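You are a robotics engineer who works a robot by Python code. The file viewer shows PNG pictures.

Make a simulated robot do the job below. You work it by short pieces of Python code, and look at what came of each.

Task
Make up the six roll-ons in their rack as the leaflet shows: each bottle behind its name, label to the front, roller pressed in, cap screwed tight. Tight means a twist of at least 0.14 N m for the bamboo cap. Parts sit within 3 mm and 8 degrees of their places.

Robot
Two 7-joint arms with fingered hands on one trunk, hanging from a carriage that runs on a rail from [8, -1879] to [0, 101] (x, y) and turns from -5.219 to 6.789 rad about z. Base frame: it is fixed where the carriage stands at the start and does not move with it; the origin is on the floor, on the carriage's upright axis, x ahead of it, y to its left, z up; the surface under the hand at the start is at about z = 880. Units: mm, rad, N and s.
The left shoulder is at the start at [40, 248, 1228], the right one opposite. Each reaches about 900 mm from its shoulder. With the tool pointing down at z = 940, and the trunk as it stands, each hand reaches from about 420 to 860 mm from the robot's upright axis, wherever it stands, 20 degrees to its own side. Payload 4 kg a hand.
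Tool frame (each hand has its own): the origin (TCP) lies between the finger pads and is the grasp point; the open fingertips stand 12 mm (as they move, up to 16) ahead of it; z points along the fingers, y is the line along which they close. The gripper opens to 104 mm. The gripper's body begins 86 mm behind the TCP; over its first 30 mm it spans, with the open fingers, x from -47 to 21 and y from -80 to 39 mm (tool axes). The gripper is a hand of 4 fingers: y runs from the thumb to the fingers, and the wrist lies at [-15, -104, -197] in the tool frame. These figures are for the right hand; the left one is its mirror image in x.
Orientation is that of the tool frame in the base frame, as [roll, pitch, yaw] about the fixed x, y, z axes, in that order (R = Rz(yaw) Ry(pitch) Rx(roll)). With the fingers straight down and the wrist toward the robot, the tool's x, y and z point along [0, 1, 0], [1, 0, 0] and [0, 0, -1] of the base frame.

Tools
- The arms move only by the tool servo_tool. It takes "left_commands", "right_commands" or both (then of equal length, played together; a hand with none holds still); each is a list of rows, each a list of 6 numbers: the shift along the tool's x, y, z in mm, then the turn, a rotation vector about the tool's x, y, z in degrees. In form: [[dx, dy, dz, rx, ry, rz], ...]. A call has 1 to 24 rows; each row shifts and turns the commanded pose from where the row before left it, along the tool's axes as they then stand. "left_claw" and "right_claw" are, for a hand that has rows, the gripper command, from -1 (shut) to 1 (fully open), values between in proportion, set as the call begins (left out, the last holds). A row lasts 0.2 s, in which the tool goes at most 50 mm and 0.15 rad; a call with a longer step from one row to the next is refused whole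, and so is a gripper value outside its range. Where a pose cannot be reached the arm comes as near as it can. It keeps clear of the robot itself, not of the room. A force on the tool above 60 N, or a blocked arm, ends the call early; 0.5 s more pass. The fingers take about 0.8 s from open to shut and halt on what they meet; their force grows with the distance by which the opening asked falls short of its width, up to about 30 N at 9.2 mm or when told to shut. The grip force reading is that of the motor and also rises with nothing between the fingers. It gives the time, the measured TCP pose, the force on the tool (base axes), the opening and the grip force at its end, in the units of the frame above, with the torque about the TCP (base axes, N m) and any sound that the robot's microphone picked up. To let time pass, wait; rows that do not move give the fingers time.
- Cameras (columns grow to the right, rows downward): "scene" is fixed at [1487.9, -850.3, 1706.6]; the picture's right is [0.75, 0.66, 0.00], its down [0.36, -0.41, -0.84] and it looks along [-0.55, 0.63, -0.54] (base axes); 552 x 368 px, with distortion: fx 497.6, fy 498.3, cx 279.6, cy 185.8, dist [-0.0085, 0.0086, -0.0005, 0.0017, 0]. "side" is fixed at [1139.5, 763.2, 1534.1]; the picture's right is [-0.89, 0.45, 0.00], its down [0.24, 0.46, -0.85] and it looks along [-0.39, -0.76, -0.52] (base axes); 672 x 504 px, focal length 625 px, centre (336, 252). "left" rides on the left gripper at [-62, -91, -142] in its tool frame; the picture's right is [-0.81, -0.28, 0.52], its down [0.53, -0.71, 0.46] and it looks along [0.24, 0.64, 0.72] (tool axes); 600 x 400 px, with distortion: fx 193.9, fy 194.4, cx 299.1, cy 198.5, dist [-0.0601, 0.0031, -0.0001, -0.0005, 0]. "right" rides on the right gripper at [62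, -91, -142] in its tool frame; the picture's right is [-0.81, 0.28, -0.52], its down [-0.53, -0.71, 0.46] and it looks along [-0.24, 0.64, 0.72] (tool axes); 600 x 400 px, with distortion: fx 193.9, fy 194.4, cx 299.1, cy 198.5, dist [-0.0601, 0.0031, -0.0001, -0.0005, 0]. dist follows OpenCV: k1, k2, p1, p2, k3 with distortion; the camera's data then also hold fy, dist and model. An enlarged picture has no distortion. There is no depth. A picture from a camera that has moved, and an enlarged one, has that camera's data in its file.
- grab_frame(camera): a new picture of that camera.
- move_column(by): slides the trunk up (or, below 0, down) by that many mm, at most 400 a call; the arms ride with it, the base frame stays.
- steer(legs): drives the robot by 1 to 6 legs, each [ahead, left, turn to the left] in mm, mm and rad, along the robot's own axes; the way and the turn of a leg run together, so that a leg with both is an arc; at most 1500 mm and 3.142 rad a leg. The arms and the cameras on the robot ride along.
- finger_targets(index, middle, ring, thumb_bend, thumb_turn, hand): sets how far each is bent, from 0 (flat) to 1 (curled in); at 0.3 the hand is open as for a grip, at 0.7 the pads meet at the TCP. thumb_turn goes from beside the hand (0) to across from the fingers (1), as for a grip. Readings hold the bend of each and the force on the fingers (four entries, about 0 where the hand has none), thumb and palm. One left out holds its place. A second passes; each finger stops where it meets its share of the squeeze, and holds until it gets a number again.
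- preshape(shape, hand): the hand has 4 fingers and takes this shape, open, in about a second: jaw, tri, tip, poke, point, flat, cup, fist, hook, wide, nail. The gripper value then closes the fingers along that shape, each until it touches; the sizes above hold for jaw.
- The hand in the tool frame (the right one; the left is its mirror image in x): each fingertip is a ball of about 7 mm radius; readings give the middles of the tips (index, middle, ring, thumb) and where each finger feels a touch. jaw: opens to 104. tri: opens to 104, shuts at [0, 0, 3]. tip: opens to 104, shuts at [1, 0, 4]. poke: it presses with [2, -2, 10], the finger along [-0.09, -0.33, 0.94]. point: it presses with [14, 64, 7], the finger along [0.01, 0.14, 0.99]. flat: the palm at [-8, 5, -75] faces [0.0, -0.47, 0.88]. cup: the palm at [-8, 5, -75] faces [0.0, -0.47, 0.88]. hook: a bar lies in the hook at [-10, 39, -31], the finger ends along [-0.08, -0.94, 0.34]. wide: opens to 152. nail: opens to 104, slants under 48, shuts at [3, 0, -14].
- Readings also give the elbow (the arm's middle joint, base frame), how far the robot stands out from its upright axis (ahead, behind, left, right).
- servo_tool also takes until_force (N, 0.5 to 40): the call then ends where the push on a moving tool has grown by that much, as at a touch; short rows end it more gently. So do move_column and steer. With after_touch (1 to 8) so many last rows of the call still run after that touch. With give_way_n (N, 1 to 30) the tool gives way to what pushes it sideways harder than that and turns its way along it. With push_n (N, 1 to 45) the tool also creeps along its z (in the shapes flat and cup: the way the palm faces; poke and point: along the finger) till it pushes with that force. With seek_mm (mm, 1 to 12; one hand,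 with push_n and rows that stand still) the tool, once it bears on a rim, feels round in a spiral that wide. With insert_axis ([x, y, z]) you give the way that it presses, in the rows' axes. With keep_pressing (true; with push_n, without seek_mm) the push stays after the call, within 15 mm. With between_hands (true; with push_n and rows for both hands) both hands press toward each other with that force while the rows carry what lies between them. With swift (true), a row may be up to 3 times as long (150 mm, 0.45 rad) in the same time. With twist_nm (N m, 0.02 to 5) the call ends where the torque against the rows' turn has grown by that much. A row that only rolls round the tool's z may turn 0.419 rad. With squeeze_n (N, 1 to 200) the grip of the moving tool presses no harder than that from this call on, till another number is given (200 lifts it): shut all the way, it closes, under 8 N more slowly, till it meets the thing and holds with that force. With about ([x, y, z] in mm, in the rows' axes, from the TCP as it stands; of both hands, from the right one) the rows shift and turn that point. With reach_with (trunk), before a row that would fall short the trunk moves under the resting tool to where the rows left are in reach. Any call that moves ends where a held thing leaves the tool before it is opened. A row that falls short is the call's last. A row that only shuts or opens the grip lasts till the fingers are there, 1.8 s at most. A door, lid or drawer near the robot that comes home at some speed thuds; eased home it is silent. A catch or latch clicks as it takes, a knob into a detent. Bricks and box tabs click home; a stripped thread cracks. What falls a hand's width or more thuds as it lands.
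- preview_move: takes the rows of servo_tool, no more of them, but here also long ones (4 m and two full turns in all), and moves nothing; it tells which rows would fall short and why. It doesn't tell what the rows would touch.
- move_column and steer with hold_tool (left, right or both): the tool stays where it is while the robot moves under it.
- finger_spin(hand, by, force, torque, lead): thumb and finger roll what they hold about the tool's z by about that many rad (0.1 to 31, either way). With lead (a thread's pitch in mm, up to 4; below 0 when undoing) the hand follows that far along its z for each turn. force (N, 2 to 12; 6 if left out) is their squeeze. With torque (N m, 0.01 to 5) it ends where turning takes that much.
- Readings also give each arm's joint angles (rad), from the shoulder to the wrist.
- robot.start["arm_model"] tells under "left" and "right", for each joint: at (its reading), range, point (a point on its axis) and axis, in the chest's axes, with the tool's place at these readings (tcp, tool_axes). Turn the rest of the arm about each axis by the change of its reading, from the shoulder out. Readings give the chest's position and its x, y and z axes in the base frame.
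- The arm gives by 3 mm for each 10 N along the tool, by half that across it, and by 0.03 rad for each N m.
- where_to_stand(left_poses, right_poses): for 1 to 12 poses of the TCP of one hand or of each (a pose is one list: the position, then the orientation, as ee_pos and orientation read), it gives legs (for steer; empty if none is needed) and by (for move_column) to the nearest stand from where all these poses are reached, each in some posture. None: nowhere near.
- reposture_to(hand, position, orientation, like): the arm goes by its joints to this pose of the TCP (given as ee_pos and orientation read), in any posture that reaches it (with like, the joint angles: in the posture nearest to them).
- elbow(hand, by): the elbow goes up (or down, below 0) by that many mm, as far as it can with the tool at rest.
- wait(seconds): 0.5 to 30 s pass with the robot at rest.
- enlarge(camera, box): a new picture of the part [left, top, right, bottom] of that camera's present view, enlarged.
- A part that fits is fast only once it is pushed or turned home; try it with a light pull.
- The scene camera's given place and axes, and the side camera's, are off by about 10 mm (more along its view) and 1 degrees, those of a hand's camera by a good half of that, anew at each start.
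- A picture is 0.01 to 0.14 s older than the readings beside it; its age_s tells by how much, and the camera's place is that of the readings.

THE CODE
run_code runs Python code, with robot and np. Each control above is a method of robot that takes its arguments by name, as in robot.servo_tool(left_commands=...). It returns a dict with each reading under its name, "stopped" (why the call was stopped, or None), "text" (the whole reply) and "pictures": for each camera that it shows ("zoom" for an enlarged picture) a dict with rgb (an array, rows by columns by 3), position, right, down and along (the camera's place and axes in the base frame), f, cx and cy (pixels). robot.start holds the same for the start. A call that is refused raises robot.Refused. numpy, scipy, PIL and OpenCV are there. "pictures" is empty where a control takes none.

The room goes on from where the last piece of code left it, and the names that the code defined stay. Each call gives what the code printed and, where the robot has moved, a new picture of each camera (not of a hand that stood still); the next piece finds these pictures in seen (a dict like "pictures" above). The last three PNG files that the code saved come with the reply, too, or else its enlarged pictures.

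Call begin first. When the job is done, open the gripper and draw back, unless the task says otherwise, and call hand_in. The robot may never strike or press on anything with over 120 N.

Request:
begin()

```text
The code runs in /workdir/runs/start0.
time_s: 0.0
left_ee_pos: [564.2, 150.0, 1163.0]
left_orientation: [-3.141, -0.001, 1.571]
left_ft_force: [-0.3, 0.0, -0.6]
left_wrist_torque: [0.02, 0.01, 0.0]
left_gripper_width: 103.8
left_grasp_force: 0.0
left_shape: jaw
left_bend: [0.3, 0.3, 0.3, 0.3, 0.97]
left_finger forces: [0.0, 0.0, 0.0, 0.0, 0.0, 0.1]
left_fingertips: [[-6.1, 57.4, 3.1], [10.2, 58.4, 4.0], [27.7, 60.3, 0.1], [0.3, -59.1, 2.4]]
left_joint angles: [1.042, 0.374, -0.517, 1.881, 0.564, -2.009, 0.651]
left_elbow: [318.1, 352.9, 1094.5]
right_ee_pos: [415.0, -270.3, 1221.2]
right_orientation: [3.141, -0.001, 1.572]
right_ft_force: [-0.4, 0.4, 1.4]
right_wrist_torque: [-0.03, 0.0, 0.01]
right_gripper_width: 103.9
right_grasp_force: 0.1
right_shape: jaw
right_bend: [0.3, 0.3, 0.3, 0.3, 0.97]
right_finger forces: [0.0, 0.0, 0.0, 0.1, 0.0, 0.1]
right_fingertips: [[6.0, 57.2, 3.2], [-10.8, 59.0, 4.2], [-27.4, 58.7, 0.6], [0.0, -59.3, 1.8]]
right_joint angles: [1.096, 1.007, -0.36, 2.299, 1.272, -2.009, 0.888]
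right_elbow: [213.6, -515.3, 1168.6]
trunk travel left (down, up): [-350.0, 413.0]
robot x, y, heading: [-1.9, -1.8, 0.005]
stands out: [641.0, 94.0, 427.0, 599.0]
chest position: [-0.5, -0.2, 1228.3]
chest axes: [[1.0, 0.0, 0.0], [0.0, 1.0, 0.0], [0.0, 0.0, 1.0]]
at 0 s; pictures: scene, right, left, side
```

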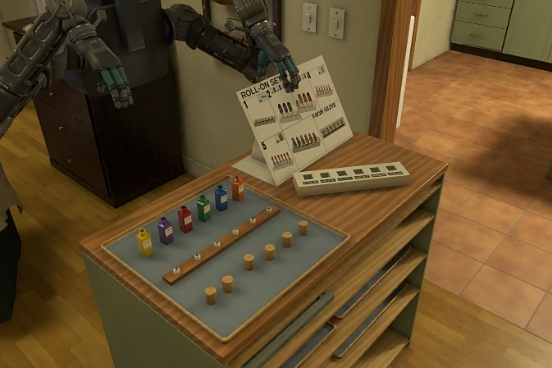

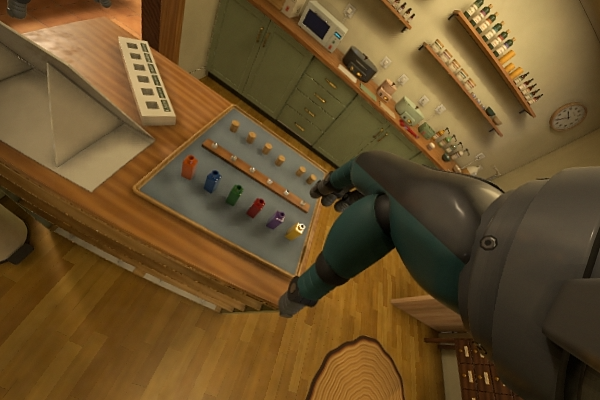

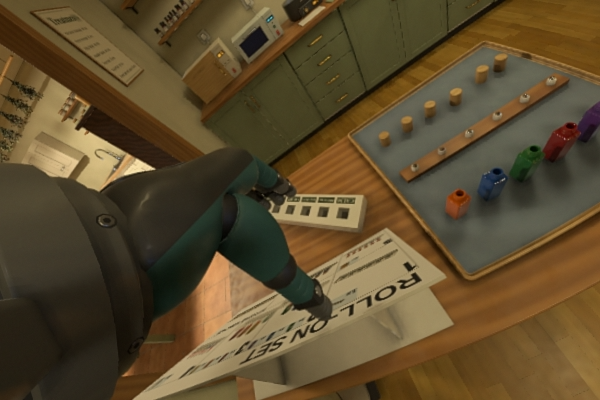

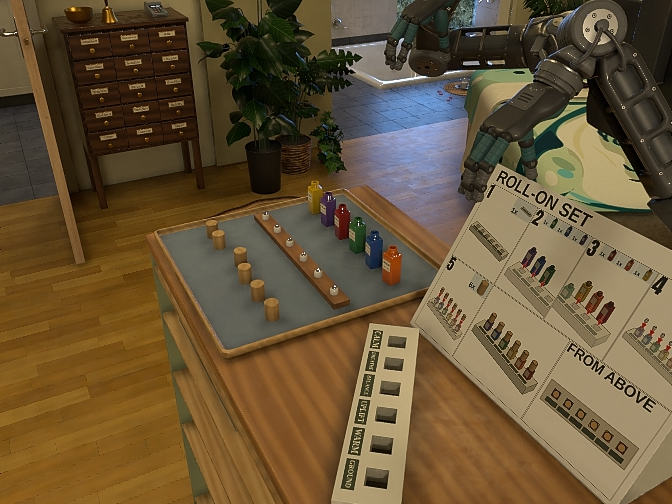

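```python
from PIL import Image
print(robot.start.keys())
print(robot.start['arm_model'])
def save(p,name):
    Image.fromarray(p['rgb']).save(name)
r=robot.enlarge(camera='side',box=[410,150,672,500]); save(r['pictures']['zoom'],'a.png'); print(r['text'])
r=robot.enlarge(camera='scene',box=[230,50,360,190]); save(r['pictures']['zoom'],'b.png')
r=robot.enlarge(camera='scene',box=[120,165,260,265]); save(r['pictures']['zoom'],'c.png')
print({k:v for k,v in r['pictures']['zoom'].items() if k!='rgb'})
```

```text
dict_keys(['stopped', 'text', 'time_s', 'left_ee_pos', 'left_orientation', 'left_ft_force', 'left_wrist_torque', 'left_gripper_width', 'left_grasp_force', 'left_shape', 'left_bend', 'left_finger forces', 'left_fingertips', 'left_joint angles', 'left_elbow', 'right_ee_pos', 'right_orientation', 'right_ft_force', 'right_wrist_torque', 'right_gripper_width', 'right_grasp_force', 'right_shape', 'right_bend', 'right_finger forces', 'right_fingertips', 'right_joint angles', 'right_elbow', 'trunk travel left (down, up)', 'robot x, y, heading', 'stands out', 'chest position', 'chest axes', 'pictures', 'arm_model'])
{'left': {'at': [1.04266, 0.37402, -0.51609, 1.88234, 0.56374, -2.00975, 0.65188], 'range': [[-1.15192, 2.96706], [-0.40143, 2.56563], [-2.56563, 2.56563], [0.03491, 2.51327], [-2.86234, 2.86234], [-2.00713, 2.00713], [-3.00197, 3.00197]], 'point': [[40.0, 176.5, 0.0], [40.0, 248.3, 0.0], [118.3, 283.8, -45.6], [319.2, 352.7, -131.9], [384.2, 297.3, -52.5], [460.4, 166.0, 132.1], [493.5, 166.0, 88.2]], 'axis': [[0.0, -1.0, 0.0], [0.5039, 0.0, 0.8637], [-0.804, -0.3653, 0.4691], [0.0258, -0.8097, -0.5863], [-0.319, 0.5492, -0.7724], [-0.4844, -0.795, -0.3652], [-0.6018, -0.0001, 0.7986]], 'slides': [False, False, False, False, False, False, False], 'tcp': [564.9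, 151.0, -65.1], 'tool_axes': [[-0.0001, 1.0, 0.0001], [1.0, 0.0001, 0.0], [0.0, 0.0001, -1.0]]}, 'right': {'at': [1.09537, 1.00671, -0.35936, 2.29912, 1.27182, -2.00905, 0.88872], 'range': [[-1.15192, 2.96706], [-0.40143, 2.56563], [-2.56563, 2.56563], [0.03491, 2.51327], [-2.86234, 2.86234], [-2.00713, 2.00713], [-3.00197, 3.00197]], 'point': [[40.0, -176.5, 0.0], [40.0, -248.3, 0.0], [86.3, -330.5, -23.8], [215.5, -516.7, -58.0], [263.2, -453.2, 27.4], [311.1, -285.2, 190.6], [344.2, -285.2, 146.6]], 'axis': [[0.0, -1.0, 0.0], [-0.4577, 0.0, -0.8891], [0.4753, -0.8451, -0.2447], [-0.5424, -0.5005, 0.6748], [0.2005, 0.7029, 0.6825], [0.6199, -0.6305, 0.4671], [0.6018, 0.0, -0.7987]], 'slides': [False, False, False, False, False, False, False], 'tcp': [415.6, -270.2, -6.7], 'tool_axes': [[0.0001, 1.0, 0.0], [1.0, -0.0001, 0.0], [0.0, 0.0, -1.0]]}}
1.44 times; it has an f, cx and cy of its own
{'position': array([1487.9, -850.3, 1706.6]), 'right': array([0.7508, 0.6605, 0.    ]), 'down': array([ 0.3596, -0.4087, -0.8389]), 'along': array([-0.5541,  0.6298, -0.5444]), 'f': 1850.9, 'cx': 610.1, 'cy': 77.3, 'age_s': 0.068}
at 0 s; pictures: a.png, b.png, c.png
```

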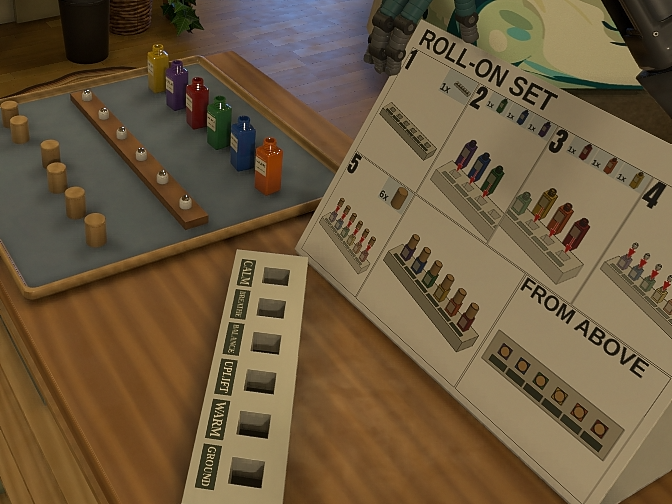

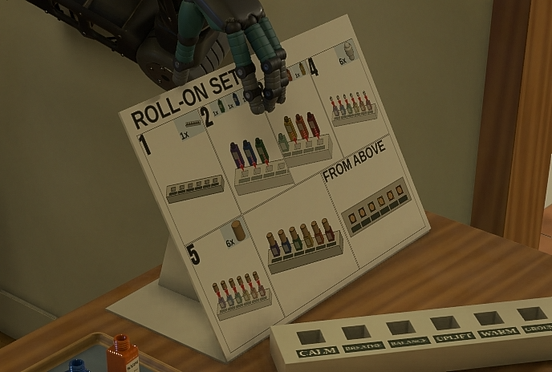

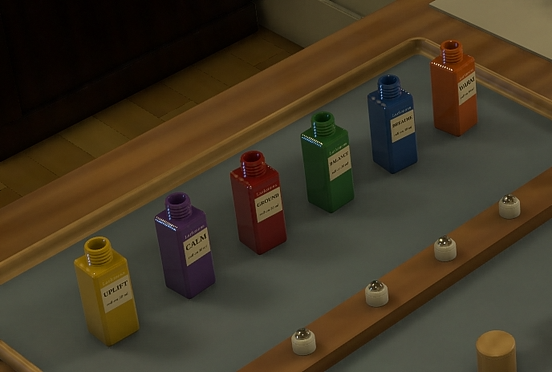

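```python
def zoom(cam,box,name=None):
    r=robot.enlarge(camera=cam,box=box); p=r['pictures']['zoom']
    if name: save(p,name)
    return p
zoom('side',[470,170,600,300],'a.png')
zoom('side',[550,230,672,390],'b.png')
p=zoom('side',[420,250,560,410],'c.png')
```

```text
at 0 s; pictures: a.png, b.png, c.png
```

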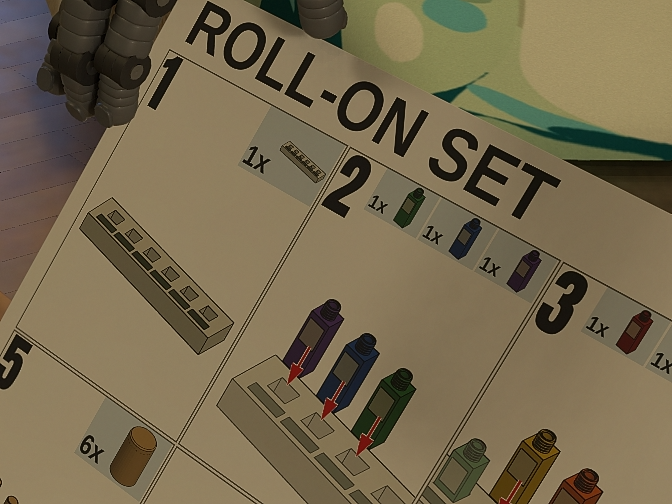

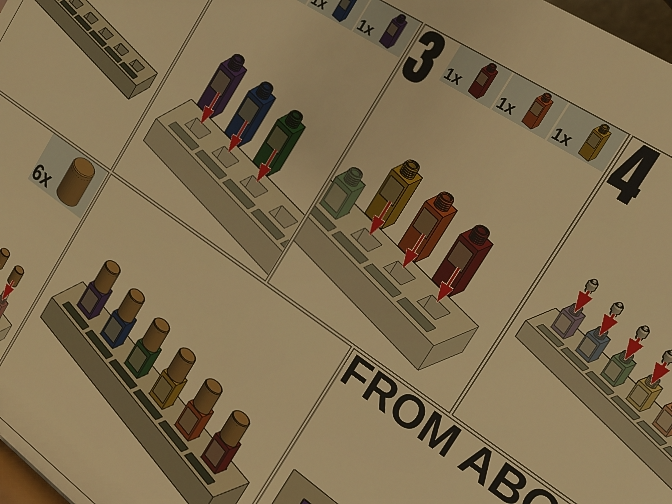

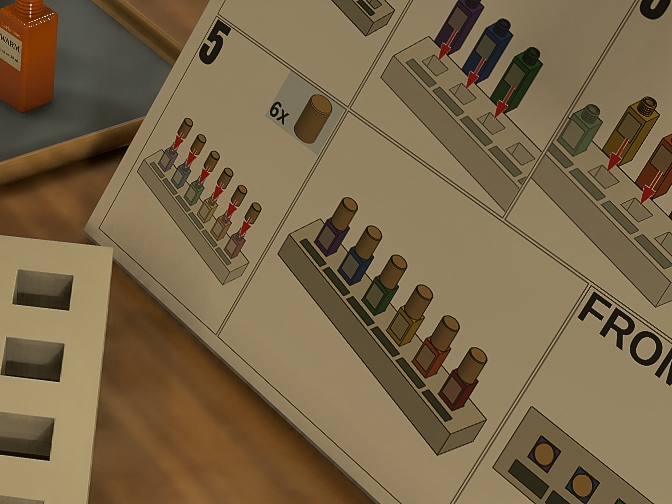

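```python
zoom('side',[520,335,660,485],'a.png')
zoom('scene',[285,135,420,215],'b.png')
p=zoom('side',[190,175,410,335],'c.png')
```

```text
at 0 s; pictures: a.png, b.png, c.png
```

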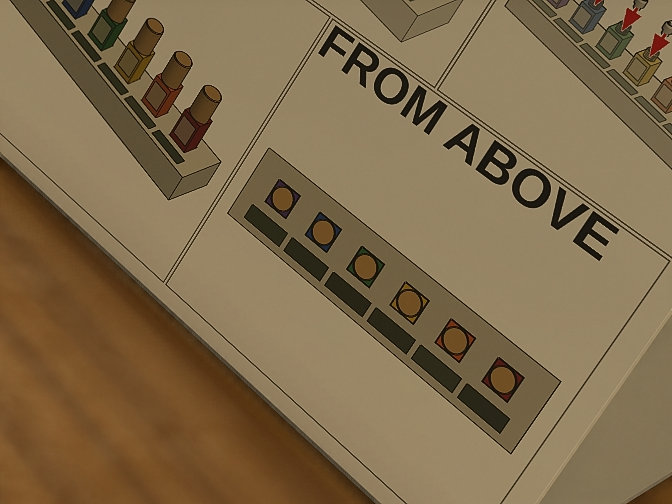

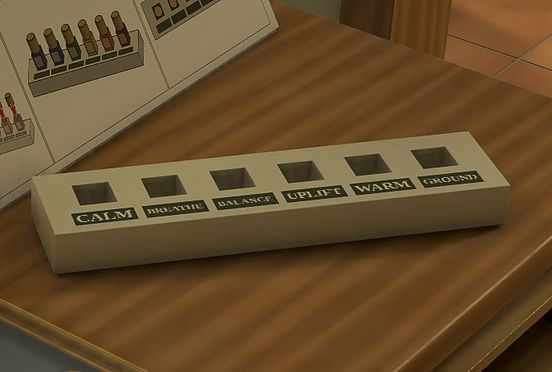

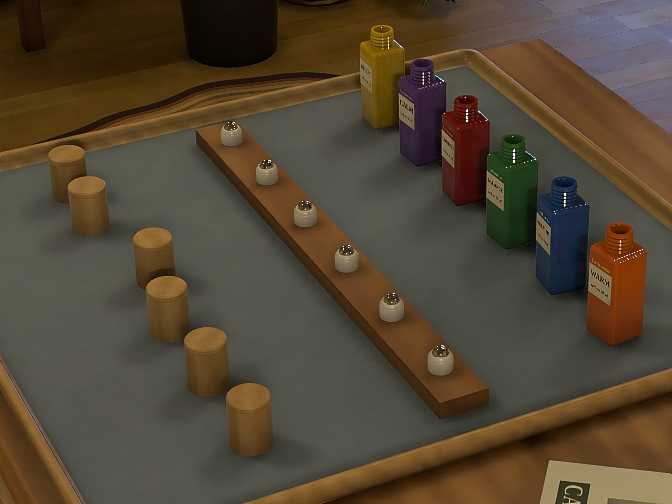

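```python
import cv2
from scipy.spatial.transform import Rotation as Rot
np.set_printoptions(precision=2,suppress=True,linewidth=160)
def camR(p): return np.array([p['right'],p['down'],p['along']],float).T
def K(p): return np.array([[p['f'],0,p['cx']],[0,p.get('fy',p['f']),p['cy']],[0,0,1.]])
def ray(p,u,v):
    if p.get('dist') is not None:
        x,y=cv2.undistortPoints(np.array([[[u,v]]],float),K(p),np.array(p['dist'],float))[0,0]
    else:
        x=(u-p['cx'])/p['f']; y=(v-p['cy'])/p.get('fy',p['f'])
    d=camR(p)@np.array([x,y,1.]); return np.array(p['position'],float),d/np.linalg.norm(d)
def proj(p,X):
    X=np.atleast_2d(np.array(X,float)); c=(X-np.array(p['position']))@camR(p)
    d=np.array(p['dist'],float) if p.get('dist') is not None else np.zeros(5)
    uv,_=cv2.projectPoints(c,np.zeros(3),np.zeros(3),K(p),d); return uv[:,0,:]
def tri(rays):
    A=np.zeros((3,3));b=np.zeros(3)
    for o,d in rays:
        M=np.eye(3)-np.outer(d,d);A+=M;b+=M@o
    X=np.linalg.solve(A,b)
    return X,[float(np.round(np.linalg.norm(np.cross(X-o,d)),1)) for o,d in rays]
def onz(p,u,v,z):
    o,d=ray(p,u,v); return o+d*(z-o[2])/d[2]
sc=zoom('scene',[120,165,260,265]); sd=zoom('side',[190,175,410,335])
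names=['yellow','purple','red','green','blue','orange']
a=[(97,243),(176,199),(251,157),(323,117),(388,79),(449,45)]
b=[(383,30),(423,63),(466,100),(513,139),(564,182),(620,228)]
for n,x,y in zip(names,a,b): print(n,tri([ray(sc,*x),ray(sd,*y)]))
sc2=zoom('scene',[285,135,420,215]); sd2=zoom('side',[320,310,440,504],'a.png')
sc3=zoom('scene',[155,195,325,315],'b.png')
print(robot.start['pictures']['right'].keys())
```

```text
yellow (array([ 616.6 , -359.24,  962.54]), [3.6, 3.6])
purple (array([ 616.5 , -296.28,  963.26]), [3.0, 3.0])
red (array([ 616.61, -232.43,  963.77]), [2.8, 2.8])
green (array([ 617.14, -167.78,  965.01]), [2.1, 2.1])
blue (array([ 616.52, -104.22,  965.77]), [2.3, 2.3])
orange (array([615.61, -41.33, 965.87]), [1.7, 1.7])
dict_keys(['position', 'right', 'down', 'along', 'f', 'cx', 'cy', 'fy', 'dist', 'model', 'age_s', 'rgb'])
at 0 s; pictures: a.png, b.png
```

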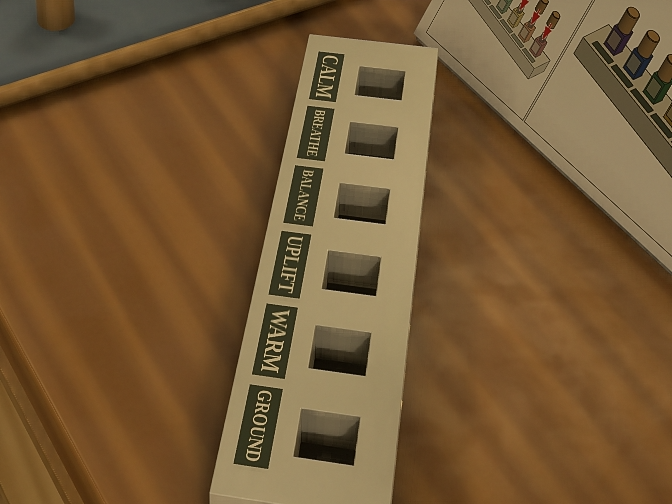

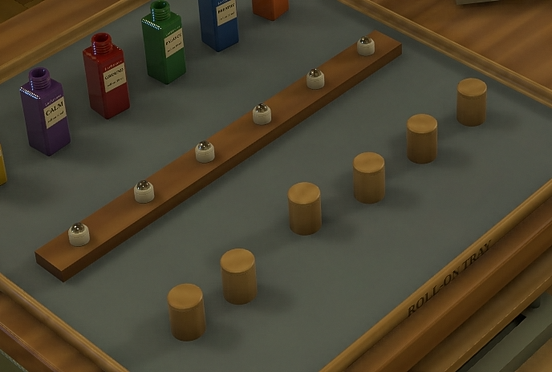

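```python
a=[(94,192),(164,185),(232,178),(300,171),(367,164),(434,157)]
b=[(380,83),(371,140),(362,204),(351,274),(340,351),(327,437)]
for x,y in zip(a,b): print('pocket',tri([ray(sc2,*x),ray(sd2,*y)]))
print('corner',tri([ray(sc2,31,177),ray(sd2,437,47)]))
print('corner',tri([ray(sc2,55,235),ray(sd2,309,35)]))
print('corner',tri([ray(sc2,510,185),ray(sd2,210,494)]))
a=[(79,228),(143,185),(204,146),(261,108),(315,73),(365,40)]
b=[(231,126),(266,165),(305,207),(346,252),(391,299),(440,352)]
for x,y in zip(a,b): print('ball',tri([ray(sc3,*x),ray(sd,*y)]))
a=[(186,295),(238,260),(304,193),(368,162),(422,124),(472,87)]
b=[(66,154),(87,186),(153,238),(166,288),(205,340),(248,396)]
for x,y in zip(a,b): print('cap',tri([ray(sc3,*x),ray(sd,*y)]))
print('strip top corners',tri([ray(sc3,36,254),ray(sd,234,121)]),tri([ray(sc3,61,273),ray(sd,196,130)]),tri([ray(sc3,402,43),ray(sd,441,404)]))
print('strip bottom corner',tri([ray(sc3,402,53),ray(sd,441,418)]))
S=robot.start['pictures']
print('leaflet corners',tri([ray(S['scene'],236,91),ray(S['side'],498,164)]),tri([ray(S['scene'],276,185),ray(S['side'],411,323)]))
print(onz(S['scene'],353,136,880),onz(S['scene'],229,167,880))
print('table',[onz(S['scene'],*q,880) for q in [(79,243),(220,367),(449,166),(355,132)]])
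```

```text
pocket (array([722.65, 146.93, 925.88]), [0.2, 0.2])
pocket (array([754.48, 187.95, 926.47]), [1.0, 1.0])
pocket (array([785.48, 229.06, 926.36]), [1.3, 1.3])
pocket (array([817.12, 269.96, 926.77]), [1.8, 1.8])
pocket (array([848.27, 310.82, 927.24]), [2.6, 2.6])
pocket (array([879.87, 351.67, 927.98]), [3.4, 3.4])
corner (array([674.2 , 133.38, 925.43]), [0.4, 0.4])
corner (array([735.87,  86.5 , 923.93]), [0.2, 0.2])
corner (array([940.8 , 354.36, 927.43]), [4.2, 4.2])
ball (array([ 736.28, -358.3 ,  913.07]), [2.0, 2.0])
ball (array([ 735.81, -294.73,  913.47]), [2.3, 2.3])
ball (array([ 735.3 , -230.73,  913.29]), [1.7, 1.7])
ball (array([ 735.18, -166.62,  914.16]), [1.8, 1.8])
ball (array([ 735.2 , -102.88,  915.41]), [0.9, 0.9])
ball (array([734.77, -39.18, 915.89]), [0.7, 0.7])
cap (array([ 854.88, -356.91,  920.63]), [1.9, 1.9])
cap (array([ 856.26, -308.06,  920.61]), [1.5, 1.5])
cap (array([ 840.95, -224.38,  921.37]), [0.9, 0.9])
cap (array([ 853.58, -165.38,  921.86]), [1.0, 1.0])
cap (array([ 853.77, -101.48,  922.45]), [0.1, 0.1])
cap (array([853.48, -37.53, 923.84]), [0.5, 0.5])
strip top corners (array([ 722.34, -389.39,  899.55]), [2.4, 2.4]) (array([ 751.55, -389.25,  899.04]), [2.1, 2.1]) (array([750.35,  -8.14, 903.96]), [0.1, 0.1])
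strip bottom corner (array([750.42,  -8.62, 893.6 ]), [0.3, 0.3])
leaflet corners (array([ 507.25,   77.54, 1152.94]), [4.9, 4.9]) (array([653.09,  83.5 , 895.31]), [1.4, 1.4])
[627.66 527.93 880.  ] [449.59  81.53 880.  ]
table [array([ 435.17, -443.44,  880.  ]), array([ 988.73, -459.93,  880.  ]), array([981.72, 557.75, 880.  ]), array([615.13, 559.17, 880.  ])]
at 0 s; pictures: none, as the robot has not moved
```

```python
import time
print('floor',[onz(S['scene'],*q,0) for q in [(112,208),(55,168),(182,178),(200,172)]])
print('leaflet TR', tri([ray(S['scene'],322,56),ray(S['side'],672,268)]))
o,d=ray(S['scene'],322,56); print(o+d*(1153-o[2])/d[2]); print(onz(S['scene'],353,136,895))
r=robot.move_column(by=180); print(r['text'])
```

```text
floor [array([-833.65,  289.01,    0.  ]), array([-1521.28,   294.79,     0.  ]), array([-783.78,  776.64,    0.  ]), array([-752.87,  902.78,    0.  ])]
leaflet TR (array([ 555.04,  421.85, 1176.47]), [8.3, 8.3])
[ 496.08  495.81 1153.  ]
[643.27 502.92 895.  ]
time_s: 2.8
left_ee_pos: [565.1, 150.9, 1342.2]
left_orientation: [-3.141, -0.001, 1.571]
left_ft_force: [0.0, -0.2, 0.3]
left_wrist_torque: [0.0, -0.01, 0.0]
left_gripper_width: 103.8
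left_grasp_force: 0.0
left_shape: jaw
left_bend: [0.3, 0.3, 0.3, 0.3, 0.97]
left_finger forces: [0.1, 0.0, 0.0, 0.0, 0.0, 0.1]
left_fingertips: [[-6.1, 57.4, 3.1], [10.2, 58.4, 4.0], [27.7, 60.3, 0.1], [0.3, -59.1, 2.4]]
left_joint angles: [1.042, 0.375, -0.517, 1.883, 0.565, -2.009, 0.653]
left_elbow: [320.1, 354.1, 1273.6]
right_ee_pos: [414.8, -269.1, 1401.1]
right_orientation: [3.141, -0.001, 1.572]
right_ft_force: [0.2, -1.0, 0.3]
right_wrist_torque: [0.0, 0.02, 0.01]
right_gripper_width: 103.9
right_grasp_force: 0.1
right_shape: jaw
right_bend: [0.3, 0.3, 0.3, 0.3, 0.97]
right_finger forces: [0.1, 0.0, 0.1, 0.1, 0.0, 0.0]
right_fingertips: [[6.0, 57.2, 3.2], [-10.8, 59.0, 4.2], [-27.4, 58.7, 0.6], [0.0, -59.3, 1.8]]
right_joint angles: [1.096, 1.007, -0.361, 2.3, 1.272, -2.009, 0.89]
right_elbow: [218.9, -517.0, 1350.5]
trunk travel left (down, up): [-530.0, 233.0]
robot x, y, heading: [-1.9, -1.8, 0.005]
stands out: [641.0, 94.0, 428.0, 599.0]
chest position: [-0.3, -0.5, 1409.0]
chest axes: [[1.0, 0.0, 0.0], [0.0, 1.0, 0.0], [0.0, 0.0, 1.0]]
at 3 s; pictures: scene, right, left, side
```

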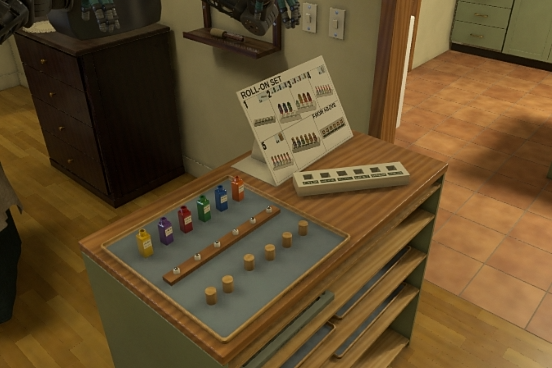

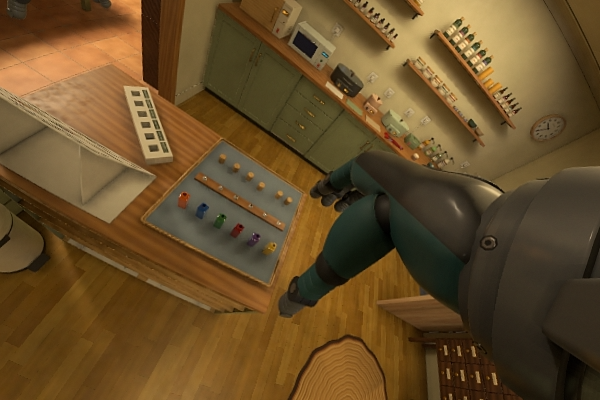

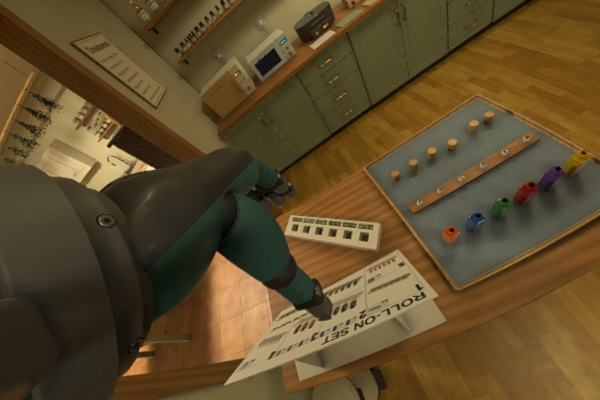

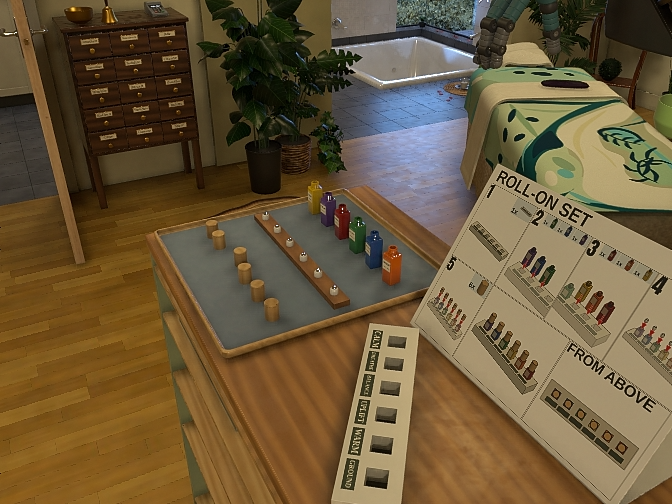

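```python
from scipy.optimize import least_squares
AM=robot.start['arm_model']
def fk(side,q):
    m=AM[side]; R=np.eye(3); t=np.zeros(3); pts=[]
    for i in range(7):
        p=np.array(m['point'][i]); a=np.array(m['axis'][i]); a=a/np.linalg.norm(a)
        pts.append(R@p+t)
        Ri=Rot.from_rotvec(a*(q[i]-m['at'][i])).as_matrix()
        t=R@(p-Ri@p)+t; R=R@Ri
    return R@np.array(m['tcp'])+t, R@np.array(m['tool_axes']).T, np.array(pts)
def Rz(a): return Rot.from_euler('z',a).as_matrix()
def Rdown(yawdeg):  # tool y points along heading yawdeg
    return Rz(np.radians(yawdeg))@np.array([[0,1,0],[1,0,0],[0,0,-1.]]).T
def fkw(side,q,stand):
    y,h,z=stand; R=Rz(h); o=np.array([0,y,z])
    p,Rt,pts=fk(side,q); return R@p+o,R@Rt,pts@R.T+o
# leaflet as a triangle prism: sample points on its face
LP=np.array([[653+(500-653)*s,y,885+(1150-885)*s] for s in np.linspace(0,1,12) for y in np.linspace(78,505,20)])
def segd(a,b,P):
    d=b-a; t=np.clip((P-a)@d/(d@d),0,1); return np.linalg.norm(P-a-t[:,None]*d,axis=1).min()
def clear(side,q,stand):
    p,R,pts=fkw(side,q,stand)
    cam=p+R@np.array([-62 if side=='left' else 62,-91,-142])
    return dict(upper=round(segd(pts[1],pts[3],LP)),fore=round(segd(pts[3],pts[5],LP)),hand=round(segd(pts[5],p,LP)),cam=round(np.linalg.norm(LP-cam,axis=1).min()))
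def ik(side,P,Rt,stand,q0,elbow_w=0.0):
    rg=np.array(AM[side]['range']); q0=np.clip(q0,rg[:,0]+1e-3,rg[:,1]-1e-3)
    def f(q):
        p,R,pts=fkw(side,q,stand)
        return np.r_[p-P,300*Rot.from_matrix(R@Rt.T).as_rotvec(),0.5*(q-q0),elbow_w*(stand[2]+100-pts[3][2])]
    s=least_squares(f,q0,bounds=(rg[:,0],rg[:,1]))
    return s.x,np.linalg.norm(s.fun[:6])
p,R,pts=fkw('left',r['left_joint angles'],(0,0,1409)); print(p,R,pts[3])
print(Rdown(0))
q0=np.array(r['left_joint angles'])
for stand in [(0,-0.8,1350),(100,-0.8,1350),(0,-1.1,1350),(100,-1.1,1350),(100,-1.3,1350),(-100,-1.1,1350)]:
    print(stand)
    for P,yaw in [((722,147,940),-37.5),((880,352,940),-37.5),((880,352,1020),-37.5),((616,-41,930),0),((616,-359,930),0),((853,-357,910),0),((853,-357,910),-37.5)]:
        q,e=ik('left',np.array(P),Rdown(yaw),stand,q0,0.003)
        print('  ',P,yaw,round(e,1),q,fkw('left',q,stand)[2][3],clear('left',q,stand))
```

```text
[ 564.74  150.88 1343.4 ] [[ 0.  1. -0.]
 [ 1. -0. -0.]
 [-0. -0. -1.]] [ 319.03  352.98 1276.95]
[[ 0.  1.  0.]
 [ 1.  0.  0.]
 [ 0.  0. -1.]]
(0, -0.8, 1350)
   (722, 147, 940) -37.5 0.0 [-0.59  0.91  0.55  1.68  1.09 -0.85 -0.11] [ 339.92  388.49 1180.65] {'upper': 163, 'fore': 8, 'hand': 88, 'cam': 64}
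   (880, 352, 940) -37.5 15.1 [ 0.58  1.1   0.25  0.18  1.29 -1.03 -1.29] [ 486.68  276.   1249.43] {'upper': 100, 'fore': 89, 'hand': 223, 'cam': 189}
   (880, 352, 1020) -37.5 0.0 [ 0.56  1.17  0.31  0.33  1.2  -1.18 -1.14] [ 484.11  292.07 1265.99] {'upper': 118, 'fore': 112, 'hand': 264, 'cam': 240}
   (616, -41, 930) 0 0.0 [ 0.52  1.27 -1.04  2.01  0.42 -1.3   1.74] [ 473.78  302.01 1251.71] {'upper': 105, 'fore': 16, 'hand': 104, 'cam': 182}
   (616, -359, 930) 0 0.0 [ 1.02  0.32 -1.24  1.04  0.4  -1.4   1.58] [ 451.29   -2.7  1193.57] {'upper': 104, 'fore': 104, 'hand': 422, 'cam': 499}
   (853, -357, 910) 0 78.8 [ 1.15  0.13 -0.61  0.18  0.02 -0.78  1.09] [ 436.29  -58.47 1240.01] {'upper': 175, 'fore': 175, 'hand': 385, 'cam': 458}
   (853, -357, 910) -37.5 68.0 [ 1.13  0.18 -0.36  0.18  0.37 -0.56  0.06] [ 451.47  -38.94 1238.59] {'upper': 155, 'fore': 155, 'hand': 359, 'cam': 405}
(100, -0.8, 1350)
   (722, 147, 940) -37.5 0.0 [-0.42  1.3   0.06  1.71  0.99 -0.63  0.44] [ 425.83  467.44 1259.84] {'upper': 133, 'fore': 61, 'hand': 88, 'cam': 64}
   (880, 352, 940) -37.5 0.0 [ 0.32  1.01  0.23  0.62  1.29 -1.   -0.91] [ 462.65  380.08 1201.89] {'upper': 65, 'fore': 45, 'hand': 232, 'cam': 200}
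   (880, 352, 1020) -37.5 0.0 [ 0.2   1.07  0.39  0.85  1.22 -1.14 -0.73] [ 454.14  405.18 1212.95] {'upper': 79, 'fore': 64, 'hand': 264, 'cam': 240}
   (616, -41, 930) 0 0.0 [ 0.77  0.99 -1.2   1.82  0.43 -1.42  1.71] [ 492.56  315.96 1212.19] {'upper': 63, 'fore': 6, 'hand': 104, 'cam': 182}
   (616, -359, 930) 0 17.4 [ 1.15 -0.22 -0.66  0.18 -0.13 -1.08  1.38] [ 348.92  -29.05 1244.64] {'upper': 208, 'fore': 208, 'hand': 403, 'cam': 482}
   (853, -357, 910) 0 137.8 [ 1.16  0.05 -0.63  0.18 -0.03 -0.76  1.19] [ 418.79   21.05 1244.53] {'upper': 137, 'fore': 130, 'hand': 322, 'cam': 399}
   (853, -357, 910) -37.5 123.3 [ 1.15  0.09 -0.39  0.18  0.24 -0.52  0.25] [ 432.48   36.03 1242.41] {'upper': 122, 'fore': 111, 'hand': 303, 'cam': 354}
(0, -1.1, 1350)
   (722, 147, 940) -37.5 0.0 [-0.91  0.54  1.01  1.74  1.18 -0.89 -0.31] [ 317.93  340.63 1175.15] {'upper': 184, 'fore': 6, 'hand': 88, 'cam': 64}
   (880, 352, 940) -37.5 17.1 [-0.34  1.16  1.24  0.18  1.31 -1.09 -1.38] [ 503.55  239.55 1249.74] {'upper': 100, 'fore': 95, 'hand': 222, 'cam': 189}
   (880, 352, 1020) -37.5 0.6 [-0.5   1.27  1.34  0.19  1.36 -1.21 -1.3 ] [ 511.02  245.38 1285.79] {'upper': 137, 'fore': 135, 'hand': 264, 'cam': 240}
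   (616, -41, 930) 0 0.0 [ 0.52  1.73 -1.34  2.19  0.42 -1.1   2.17] [ 527.38  228.23 1371.39] {'upper': 219, 'fore': 58, 'hand': 104, 'cam': 182}
   (616, -359, 930) 0 0.0 [ 0.87  0.81 -1.16  1.44  0.48 -1.49  1.76] [ 519.97    0.61 1202.64] {'upper': 95, 'fore': 96, 'hand': 422, 'cam': 499}
   (853, -357, 910) 0 21.0 [ 1.09  0.43 -0.47  0.18  0.07 -0.83  1.04] [ 475.53 -116.26 1235.26] {'upper': 203, 'fore': 214, 'hand': 442, 'cam': 510}
   (853, -357, 910) -37.5 11.8 [ 1.06  0.51 -0.37  0.18  0.6  -0.62 -0.02] [ 493.21  -91.75 1234.34] {'upper': 182, 'fore': 190, 'hand': 411, 'cam': 449}
(100, -1.1, 1350)
   (722, 147, 940) -37.5 0.0 [-0.86  0.68  0.83  1.82  0.97 -0.85  0.05] [ 362.78  425.62 1179.1 ] {'upper': 141, 'fore': 9, 'hand': 88, 'cam': 64}
   (880, 352, 940) -37.5 0.0 [-0.29  0.92  1.17  0.71  1.13 -1.13 -1.01] [ 468.37  335.63 1180.71] {'upper': 45, 'fore': 27, 'hand': 232, 'cam': 200}
   (880, 352, 1020) -37.5 0.0 [-0.21  0.91  1.36  0.91  0.89 -1.36 -0.91] [ 469.87  329.01 1176.72] {'upper': 40, 'fore': 32, 'hand': 264, 'cam': 240}
   (616, -41, 930) 0 0.0 [ 0.42  1.44 -1.02  2.04  0.5  -1.32  2.  ] [ 542.39  283.42 1294.  ] {'upper': 149, 'fore': 36, 'hand': 104, 'cam': 182}
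   (616, -359, 930) 0 0.0 [ 0.99  0.46 -1.11  0.96  0.4  -1.41  1.62] [ 465.11   -1.1  1196.36] {'upper': 98, 'fore': 98, 'hand': 422, 'cam': 499}
   (853, -357, 910) 0 77.1 [ 1.13  0.35 -0.64  0.18  0.12 -0.81  1.17] [ 456.35  -40.05 1240.03] {'upper': 154, 'fore': 155, 'hand': 384, 'cam': 457}
   (853, -357, 910) -37.5 63.0 [ 1.1   0.4  -0.34  0.18  0.38 -0.57  0.18] [ 472.55  -21.53 1238.21] {'upper': 135, 'fore': 136, 'hand': 361, 'cam': 406}
(100, -1.3, 1350)
   (722, 147, 940) -37.5 0.0 [-1.05  0.46  1.04  1.83  1.09 -0.8  -0.07] [ 348.16  398.29 1196.78] {'upper': 159, 'fore': 17, 'hand': 88, 'cam': 64}
   (880, 352, 940) -37.5 0.0 [-0.65  0.89  1.48  0.56  1.32 -1.11 -1.14] [ 482.77  303.9  1204.91] {'upper': 58, 'fore': 51, 'hand': 232, 'cam': 200}
   (880, 352, 1020) -37.5 0.0 [-0.68  0.85  1.67  0.81  1.13 -1.3  -0.97] [ 471.76  316.1  1202.98] {'upper': 61, 'fore': 54, 'hand': 264, 'cam': 240}
   (616, -41, 930) 0 0.0 [ 0.54  1.74 -1.36  2.15  0.51 -1.15  2.27] [ 561.33  221.22 1374.01] {'upper': 219, 'fore': 62, 'hand': 104, 'cam': 182}
   (616, -359, 930) 0 0.0 [ 0.86  0.82 -1.06  1.25  0.5  -1.47  1.75] [ 512.09    0.38 1204.13] {'upper': 94, 'fore': 95, 'hand': 422, 'cam': 499}
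   (853, -357, 910) 0 42.2 [ 1.06  0.55 -0.33  0.18 -0.03 -0.83  1.1 ] [ 473.62  -80.66 1237.15] {'upper': 175, 'fore': 183, 'hand': 420, 'cam': 490}
   (853, -357, 910) -37.5 29.7 [ 1.02  0.62 -0.23  0.18  0.47 -0.6   0.1 ] [ 491.24  -59.13 1235.73] {'upper': 156, 'fore': 162, 'hand': 394, 'cam': 435}
(-100, -1.1, 1350)
   (722, 147, 940) -37.5 0.0 [-0.89  0.46  1.18  1.57  1.34 -1.   -0.65] [ 296.98  239.59 1165.7 ] {'upper': 204, 'fore': 6, 'hand': 88, 'cam': 64}
   (880, 352, 940) -37.5 62.3 [-0.52  1.12  1.72  0.18  1.06 -1.11 -1.49] [ 484.68  169.34 1254.66] {'upper': 106, 'fore': 92, 'hand': 200, 'cam': 162}
   (880, 352, 1020) -37.5 46.5 [-0.73  1.21  1.78  0.18  1.18 -1.22 -1.41] [ 490.79  175.37 1289.18] {'upper': 140, 'fore': 133, 'hand': 242, 'cam': 208}
   (616, -41, 930) 0 0.0 [ 0.73  1.95 -1.74  2.24  0.22 -0.89  2.25] [ 488.74  176.58 1415.22] {'upper': 260, 'fore': 72, 'hand': 104, 'cam': 182}
   (616, -359, 930) 0 0.0 [ 0.68  1.09 -1.08  1.77  0.49 -1.48  1.84] [ 539.15   -5.53 1223.07] {'upper': 118, 'fore': 118, 'hand': 422, 'cam': 499}
   (853, -357, 910) 0 0.0 [ 0.82  0.83 -0.84  0.79  0.53 -1.    1.18] [ 523.91  -87.91 1204.71] {'upper': 174, 'fore': 176, 'hand': 463, 'cam': 528}
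   (853, -357, 910) -37.5 0.0 [ 0.71  0.92 -0.7   0.81  0.98 -0.7   0.26] [ 529.3   -51.9  1203.74] {'upper': 143, 'fore': 144, 'hand': 422, 'cam': 458}
at 3 s; pictures: none, as the robot has not moved
```

```python
q0=np.array(r['right_joint angles'])
for stand in [(100,0.6,1350),(100,0.9,1350),(100,0.9,1420),(100,1.2,1350),(100,1.2,1420),(0,1.2,1350)]:
    print(stand)
    for P,yaw in [((722,147,940),52.5),((722,147,940),20),((817,270,940),52.5),((880,352,940),52.5),((880,352,980),20),((616,-41,930),90),((616,-359,930),90),((735,-359,905),20),((853,-357,910),20),((853,-37,910),20)]:
        q,e=ik('right',np.array(P),Rdown(yaw),stand,q0,0.001)
        print('  ',P,yaw,round(e,1),q,fkw('right',q,stand)[2][3].round(),list(clear('right',q,stand).values()))
```

```text
(100, 0.6, 1350)
   (722, 147, 940) 52.5 0.0 [ 0.6   0.88 -0.71  1.4   1.06 -0.85 -0.05] [ 427. -197. 1181.] [285, 127, 88, 69]
   (722, 147, 940) 20 0.0 [ 0.63  0.87 -0.82  1.51  0.56 -1.02  0.84] [ 429. -191. 1180.] [279, 85, 88, 66]
   (817, 270, 940) 52.5 1.8 [ 1.17  0.23 -0.63  0.18  1.07 -0.76 -0.65] [ 457.   42. 1248.] [113, 77, 172, 149]
   (880, 352, 940) 52.5 79.3 [ 1.18  0.15 -0.53  0.18  0.87 -0.64 -0.55] [ 448.   64. 1253.] [116, 80, 184, 144]
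   (880, 352, 980) 20 58.1 [ 1.25  0.11 -0.81  0.18  0.55 -0.68  0.42] [ 441.   85. 1269.] [133, 96, 214, 180]
   (616, -41, 930) 90 0.0 [-0.15  0.81  0.24  1.61  1.41 -1.34 -1.16] [ 306. -283. 1130.] [379, 246, 119, 210]
   (616, -359, 930) 90 0.0 [-0.21  0.92  0.77  0.9   1.38 -1.74 -1.91] [ 314. -315. 1170.] [392, 435, 437, 528]
   (735, -359, 905) 20 0.0 [ 0.36  1.55 -1.23  1.   -0.16  0.41  1.91] [ 374. -337. 1321.] [405, 451, 445, 414]
   (853, -357, 910) 20 29.2 [ 0.72  1.03 -0.33  0.18  1.63 -0.8  -1.08] [ 441. -229. 1237.] [319, 324, 461, 416]
   (853, -37, 910) 20 0.0 [ 0.65  0.89 -0.62  0.9   1.02 -0.72  0.08] [ 435. -195. 1192.] [283, 234, 229, 187]
(100, 0.9, 1350)
   (722, 147, 940) 52.5 0.0 [-0.23  1.03  0.12  1.65  1.04 -0.84 -0.01] [ 434. -203. 1184.] [275, 129, 88, 69]
   (722, 147, 940) 20 0.0 [ 0.35  1.44 -0.84  1.77  0.64 -0.81  1.29] [ 495. -188. 1296.] [284, 102, 88, 66]
   (817, 270, 940) 52.5 0.0 [ 0.66  0.88 -0.58  1.03  1.12 -0.82 -0.17] [ 503.  -52. 1192.] [137, 104, 173, 150]
   (880, 352, 940) 52.5 22.2 [ 1.14  0.5  -0.63  0.18  1.16 -0.71 -0.61] [ 500.  108. 1249.] [100, 94, 219, 187]
   (880, 352, 980) 20 0.0 [ 1.17  0.5  -0.84  0.35  0.71 -0.8   0.44] [ 500.  111. 1253.] [103, 99, 246, 223]
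   (616, -41, 930) 90 0.0 [ 0.07  1.92 -1.18  1.74  0.27  0.54  0.86] [ 470. -214. 1434.] [343, 246, 119, 210]
   (616, -359, 930) 90 0.0 [-0.1   1.63 -1.82  0.84  0.8   1.43  0.42] [ 469. -232. 1339.] [323, 364, 437, 528]
   (735, -359, 905) 20 0.0 [ 0.14  1.68 -1.81  1.    1.2   0.7   1.15] [ 470. -232. 1354.] [327, 372, 445, 414]
   (853, -357, 910) 20 22.9 [ 0.11  1.3  -1.43  0.18  0.43  0.81  1.79] [ 469. -199. 1236.] [276, 292, 464, 420]
   (853, -37, 910) 20 0.0 [ 0.28  1.49 -0.92  1.18  1.48 -0.32  0.38] [ 491. -198. 1307.] [294, 257, 229, 187]
(100, 0.9, 1420)
   (722, 147, 940) 52.5 0.0 [ 0.25  1.33 -0.81  1.49  1.18 -0.38  0.24] [ 490. -180. 1329.] [307, 142, 88, 69]
   (722, 147, 940) 20 0.0 [ 0.19  1.26 -0.71  1.62  0.5  -0.76  1.27] [ 484. -176. 1308.] [295, 102, 88, 66]
   (817, 270, 940) 52.5 0.0 [ 0.66  0.76 -0.57  0.8   1.15 -0.7  -0.33] [ 491.  -19. 1240.] [133, 100, 173, 150]
   (880, 352, 940) 52.5 44.3 [ 1.03  0.47 -0.61  0.18  1.21 -0.59 -0.65] [ 489.  104. 1289.] [140, 121, 207, 173]
   (880, 352, 980) 20 17.0 [ 1.12  0.43 -0.85  0.18  0.73 -0.62  0.41] [ 484.  128. 1305.] [156, 136, 237, 211]
   (616, -41, 930) 90 0.0 [ 0.08  1.71 -1.21  1.58  0.21  0.51  0.83] [ 480. -218. 1438.] [374, 246, 119, 210]
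   (616, -359, 930) 90 0.0 [-0.47  1.35 -1.26  0.5   0.61  1.42  0.52] [ 440. -245. 1327.] [350, 373, 437, 528]
   (735, -359, 905) 20 0.0 [-0.36  1.43 -1.25  0.72  1.09  0.68  1.21] [ 457. -234. 1346.] [349, 371, 445, 414]
   (853, -357, 910) 20 46.6 [ 0.12  1.21 -1.54  0.18  0.62  0.7   1.68] [ 460. -191. 1277.] [295, 300, 450, 401]
   (853, -37, 910) 20 0.0 [ 0.02  1.17 -0.37  0.96  1.31 -0.42  0.14] [ 469. -182. 1283.] [289, 245, 229, 187]
(100, 1.2, 1350)
   (722, 147, 940) 52.5 0.0 [ 0.8   1.91 -1.68  1.78  1.02 -0.08  0.74] [ 519. -122. 1403.] [280, 144, 88, 69]
   (722, 147, 940) 20 0.0 [ 0.83  1.88 -1.65  1.91  0.46 -0.57  1.76] [ 523. -118. 1396.] [275, 106, 88, 66]
   (817, 270, 940) 52.5 0.0 [-0.17  0.97  0.33  1.3   1.07 -0.88 -0.17] [ 500.  -52. 1172.] [129, 96, 173, 150]
   (880, 352, 940) 52.5 0.0 [ 0.59  0.99 -0.37  0.71  1.26 -0.79 -0.36] [ 540.   70. 1211.] [73, 74, 234, 205]
   (880, 352, 980) 20 0.0 [ 0.61  1.13 -0.61  1.    0.82 -0.9   0.74] [ 552.   46. 1238.] [105, 107, 246, 223]
   (616, -41, 930) 90 0.0 [ 0.51  2.06 -1.96  1.73  0.62  0.71  0.49] [ 500. -128. 1454.] [303, 246, 119, 210]
   (616, -359, 930) 90 0.0 [-1.15  1.07 -0.92  0.31  0.93  1.67  0.5 ] [ 444. -196. 1261.] [266, 300, 437, 528]
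   (735, -359, 905) 20 0.0 [ 1.71  2.32 -2.57  0.74 -0.05  0.69  1.63] [ 405. -232. 1295.] [297, 355, 445, 414]
   (853, -357, 910) 20 40.9 [ 2.25  2.12 -2.37  0.18 -0.77  0.86  1.82] [ 477. -154. 1238.] [230, 249, 451, 402]
   (853, -37, 910) 20 0.0 [ 0.41  1.78 -1.68  1.25  1.22  0.17  1.15] [ 541.  -87. 1384.] [259, 242, 229, 187]
(100, 1.2, 1420)
   (722, 147, 940) 52.5 0.0 [ 1.42  1.8  -2.3   1.62  0.7  -0.08  0.93] [ 525. -120. 1408.] [305, 144, 88, 69]
   (722, 147, 940) 20 0.0 [ 0.52  1.71 -1.52  1.76  0.2  -0.53  2.09] [ 547.  -76. 1434.] [306, 106, 88, 66]
   (817, 270, 940) 52.5 0.0 [-0.09  1.09 -0.07  1.12  1.3  -0.59 -0.18] [ 519.  -40. 1265.] [166, 132, 173, 150]
   (880, 352, 940) 52.5 2.3 [ 0.84  0.79 -0.35  0.18  1.32 -0.67 -0.79] [ 524.  149. 1284.] [137, 132, 232, 203]
   (880, 352, 980) 20 0.0 [ 0.62  1.   -0.64  0.81  0.78 -0.76  0.71] [ 539.   73. 1280.] [136, 135, 246, 223]
   (616, -41, 930) 90 0.0 [ 0.36  1.81 -1.95  1.58  0.9   0.77  0.28] [ 536.  -96. 1463.] [328, 244, 119, 210]
   (616, -359, 930) 90 19.8 [-0.88  0.98 -1.38  0.18  1.18  1.6   0.5 ] [ 424. -189. 1284.] [293, 309, 426, 511]
   (735, -359, 905) 20 3.1 [ 2.29  2.29 -2.54  0.18 -0.51  0.89  1.59] [ 435. -171. 1268.] [273, 283, 443, 412]
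   (853, -357, 910) 20 64.0 [ 2.41  2.19 -2.25  0.18 -1.    0.76  1.76] [ 469. -145. 1280.] [255, 260, 437, 383]
   (853, -37, 910) 20 22.2 [ 1.46  1.74 -2.57  1.19 -0.83 -0.03  3.  ] [ 532. -108. 1399.] [296, 243, 221, 177]
(0, 1.2, 1350)
   (722, 147, 940) 52.5 0.0 [ 0.58  1.73 -1.32  1.73  0.92 -0.26  0.9 ] [ 547. -176. 1373.] [304, 144, 88, 69]
   (722, 147, 940) 20 0.0 [ 0.52  1.68 -1.21  1.82  0.6  -0.74  1.67] [ 552. -165. 1361.] [294, 106, 88, 66]
   (817, 270, 940) 52.5 0.0 [ 0.38  1.15 -0.47  1.11  1.2  -0.7   0.06] [ 545.  -84. 1224.] [181, 146, 173, 150]
   (880, 352, 940) 52.5 13.6 [ 1.07  0.72 -0.59  0.18  1.21 -0.7  -0.53] [ 519.   94. 1249.] [101, 99, 225, 194]
   (880, 352, 980) 20 0.0 [ 1.02  0.79 -0.76  0.51  0.7  -0.86  0.6 ] [ 527.   73. 1242.] [96, 96, 246, 223]
   (616, -41, 930) 90 0.0 [ 0.42  2.02 -1.68  1.86  0.62  0.49  0.59] [ 512. -210. 1453.] [339, 246, 119, 210]
   (616, -359, 930) 90 0.0 [ 1.3   2.25 -2.57  1.12  0.05  1.15  0.67] [ 423. -325. 1376.] [349, 466, 437, 528]
   (735, -359, 905) 20 0.0 [ 1.24  2.16 -2.56  1.23  0.82  0.44  1.15] [ 447. -307. 1379.] [347, 441, 445, 414]
   (853, -357, 910) 20 0.0 [ 2.06  2.09 -2.57  0.51 -0.51  0.69  2.  ] [ 473. -268. 1258.] [316, 364, 479, 440]
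   (853, -37, 910) 20 0.0 [ 0.67  1.74 -1.65  1.33  1.   -0.13  1.25] [ 543. -186. 1367.] [306, 262, 229, 187]
at 3 s; pictures: none, as the robot has not moved
```

```python
ST=dict(r)
def upd(r):
    global ST
    ST.update({k:v for k,v in r.items() if k!='pictures'}); return r
def pose(side='right'):
    return np.array(ST[side+'_ee_pos'],float),Rot.from_euler('xyz',ST[side+'_orientation']).as_matrix()
def rows_to(P0,R0,P1,R1,step=35,astep=0.12,n=None):
    rv=Rot.from_matrix(R0.T@R1).as_rotvec(); d=np.array(P1,float)-P0
    if n is None: n=int(max(1,np.ceil(np.linalg.norm(d)/step),np.ceil(np.linalg.norm(rv)/astep)))
    rows=[];R=R0.copy();dR=Rot.from_rotvec(rv/n).as_matrix()
    for i in range(n):
        rows.append([float(x) for x in np.r_[R.T@d/n,np.degrees(rv/n)]]); R=R@dR
    return rows
def yawof(R): return np.degrees(np.arctan2(R[1,1],R[0,1]))
def brief(r,side='right'):
    P,R=pose(side)
    print(f"t={r['time_s']} P={P} yaw={yawof(R):.1f} z_ax={np.degrees(R[:2,2])} F={r[side+'_ft_force']} T={r[side+'_wrist_torque']} w={r[side+'_gripper_width']} g={r[side+'_grasp_force']} ff={r[side+'_finger forces']} stop={r['stopped']}")
def servo(rows,side='right',claw=None,quiet=False,**kw):
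    for i in range(0,len(rows),24):
        a={side+'_commands':rows[i:i+24]}
        if claw is not None: a[side+'_claw']=float(claw)
        r=upd(robot.servo_tool(**a,**kw))
        if r['stopped']: break
    if not quiet: brief(r,side)
    return r
def goto(P,R=None,side='right',step=35,astep=0.12,**kw):
    P0,R0=pose(side)
    if R is None: R=R0
    if np.isscalar(R): R=Rdown(R)
    return servo(rows_to(P0,R0,P,R,step,astep),side,**kw)
def prev(P,R,side='right'):
    P0,R0=pose(side)
    if np.isscalar(R): R=Rdown(R)
    print(robot.preview_move(**{side+'_commands':rows_to(P0,R0,P,R)[:24]})['text'])
prev((400,170,1340),0,'left')
prev((680,-200,1100),30)
```

```text
every row is in reach
left fingertips at the last pose, as now bent (base frame): [[458.0, 164.0, 1338.0], [459.0, 181.0, 1337.0], [460.0, 198.0, 1341.0], [341.0, 170.0, 1338.0]]
every row is in reach
right fingertips at the last pose, as now bent (base frame): [[728.0, -168.0, 1097.0], [737.0, -182.0, 1096.0], [746.0, -197.0, 1100.0], [630.0, -231.0, 1098.0]]
at 3 s; pictures: scene, side
```

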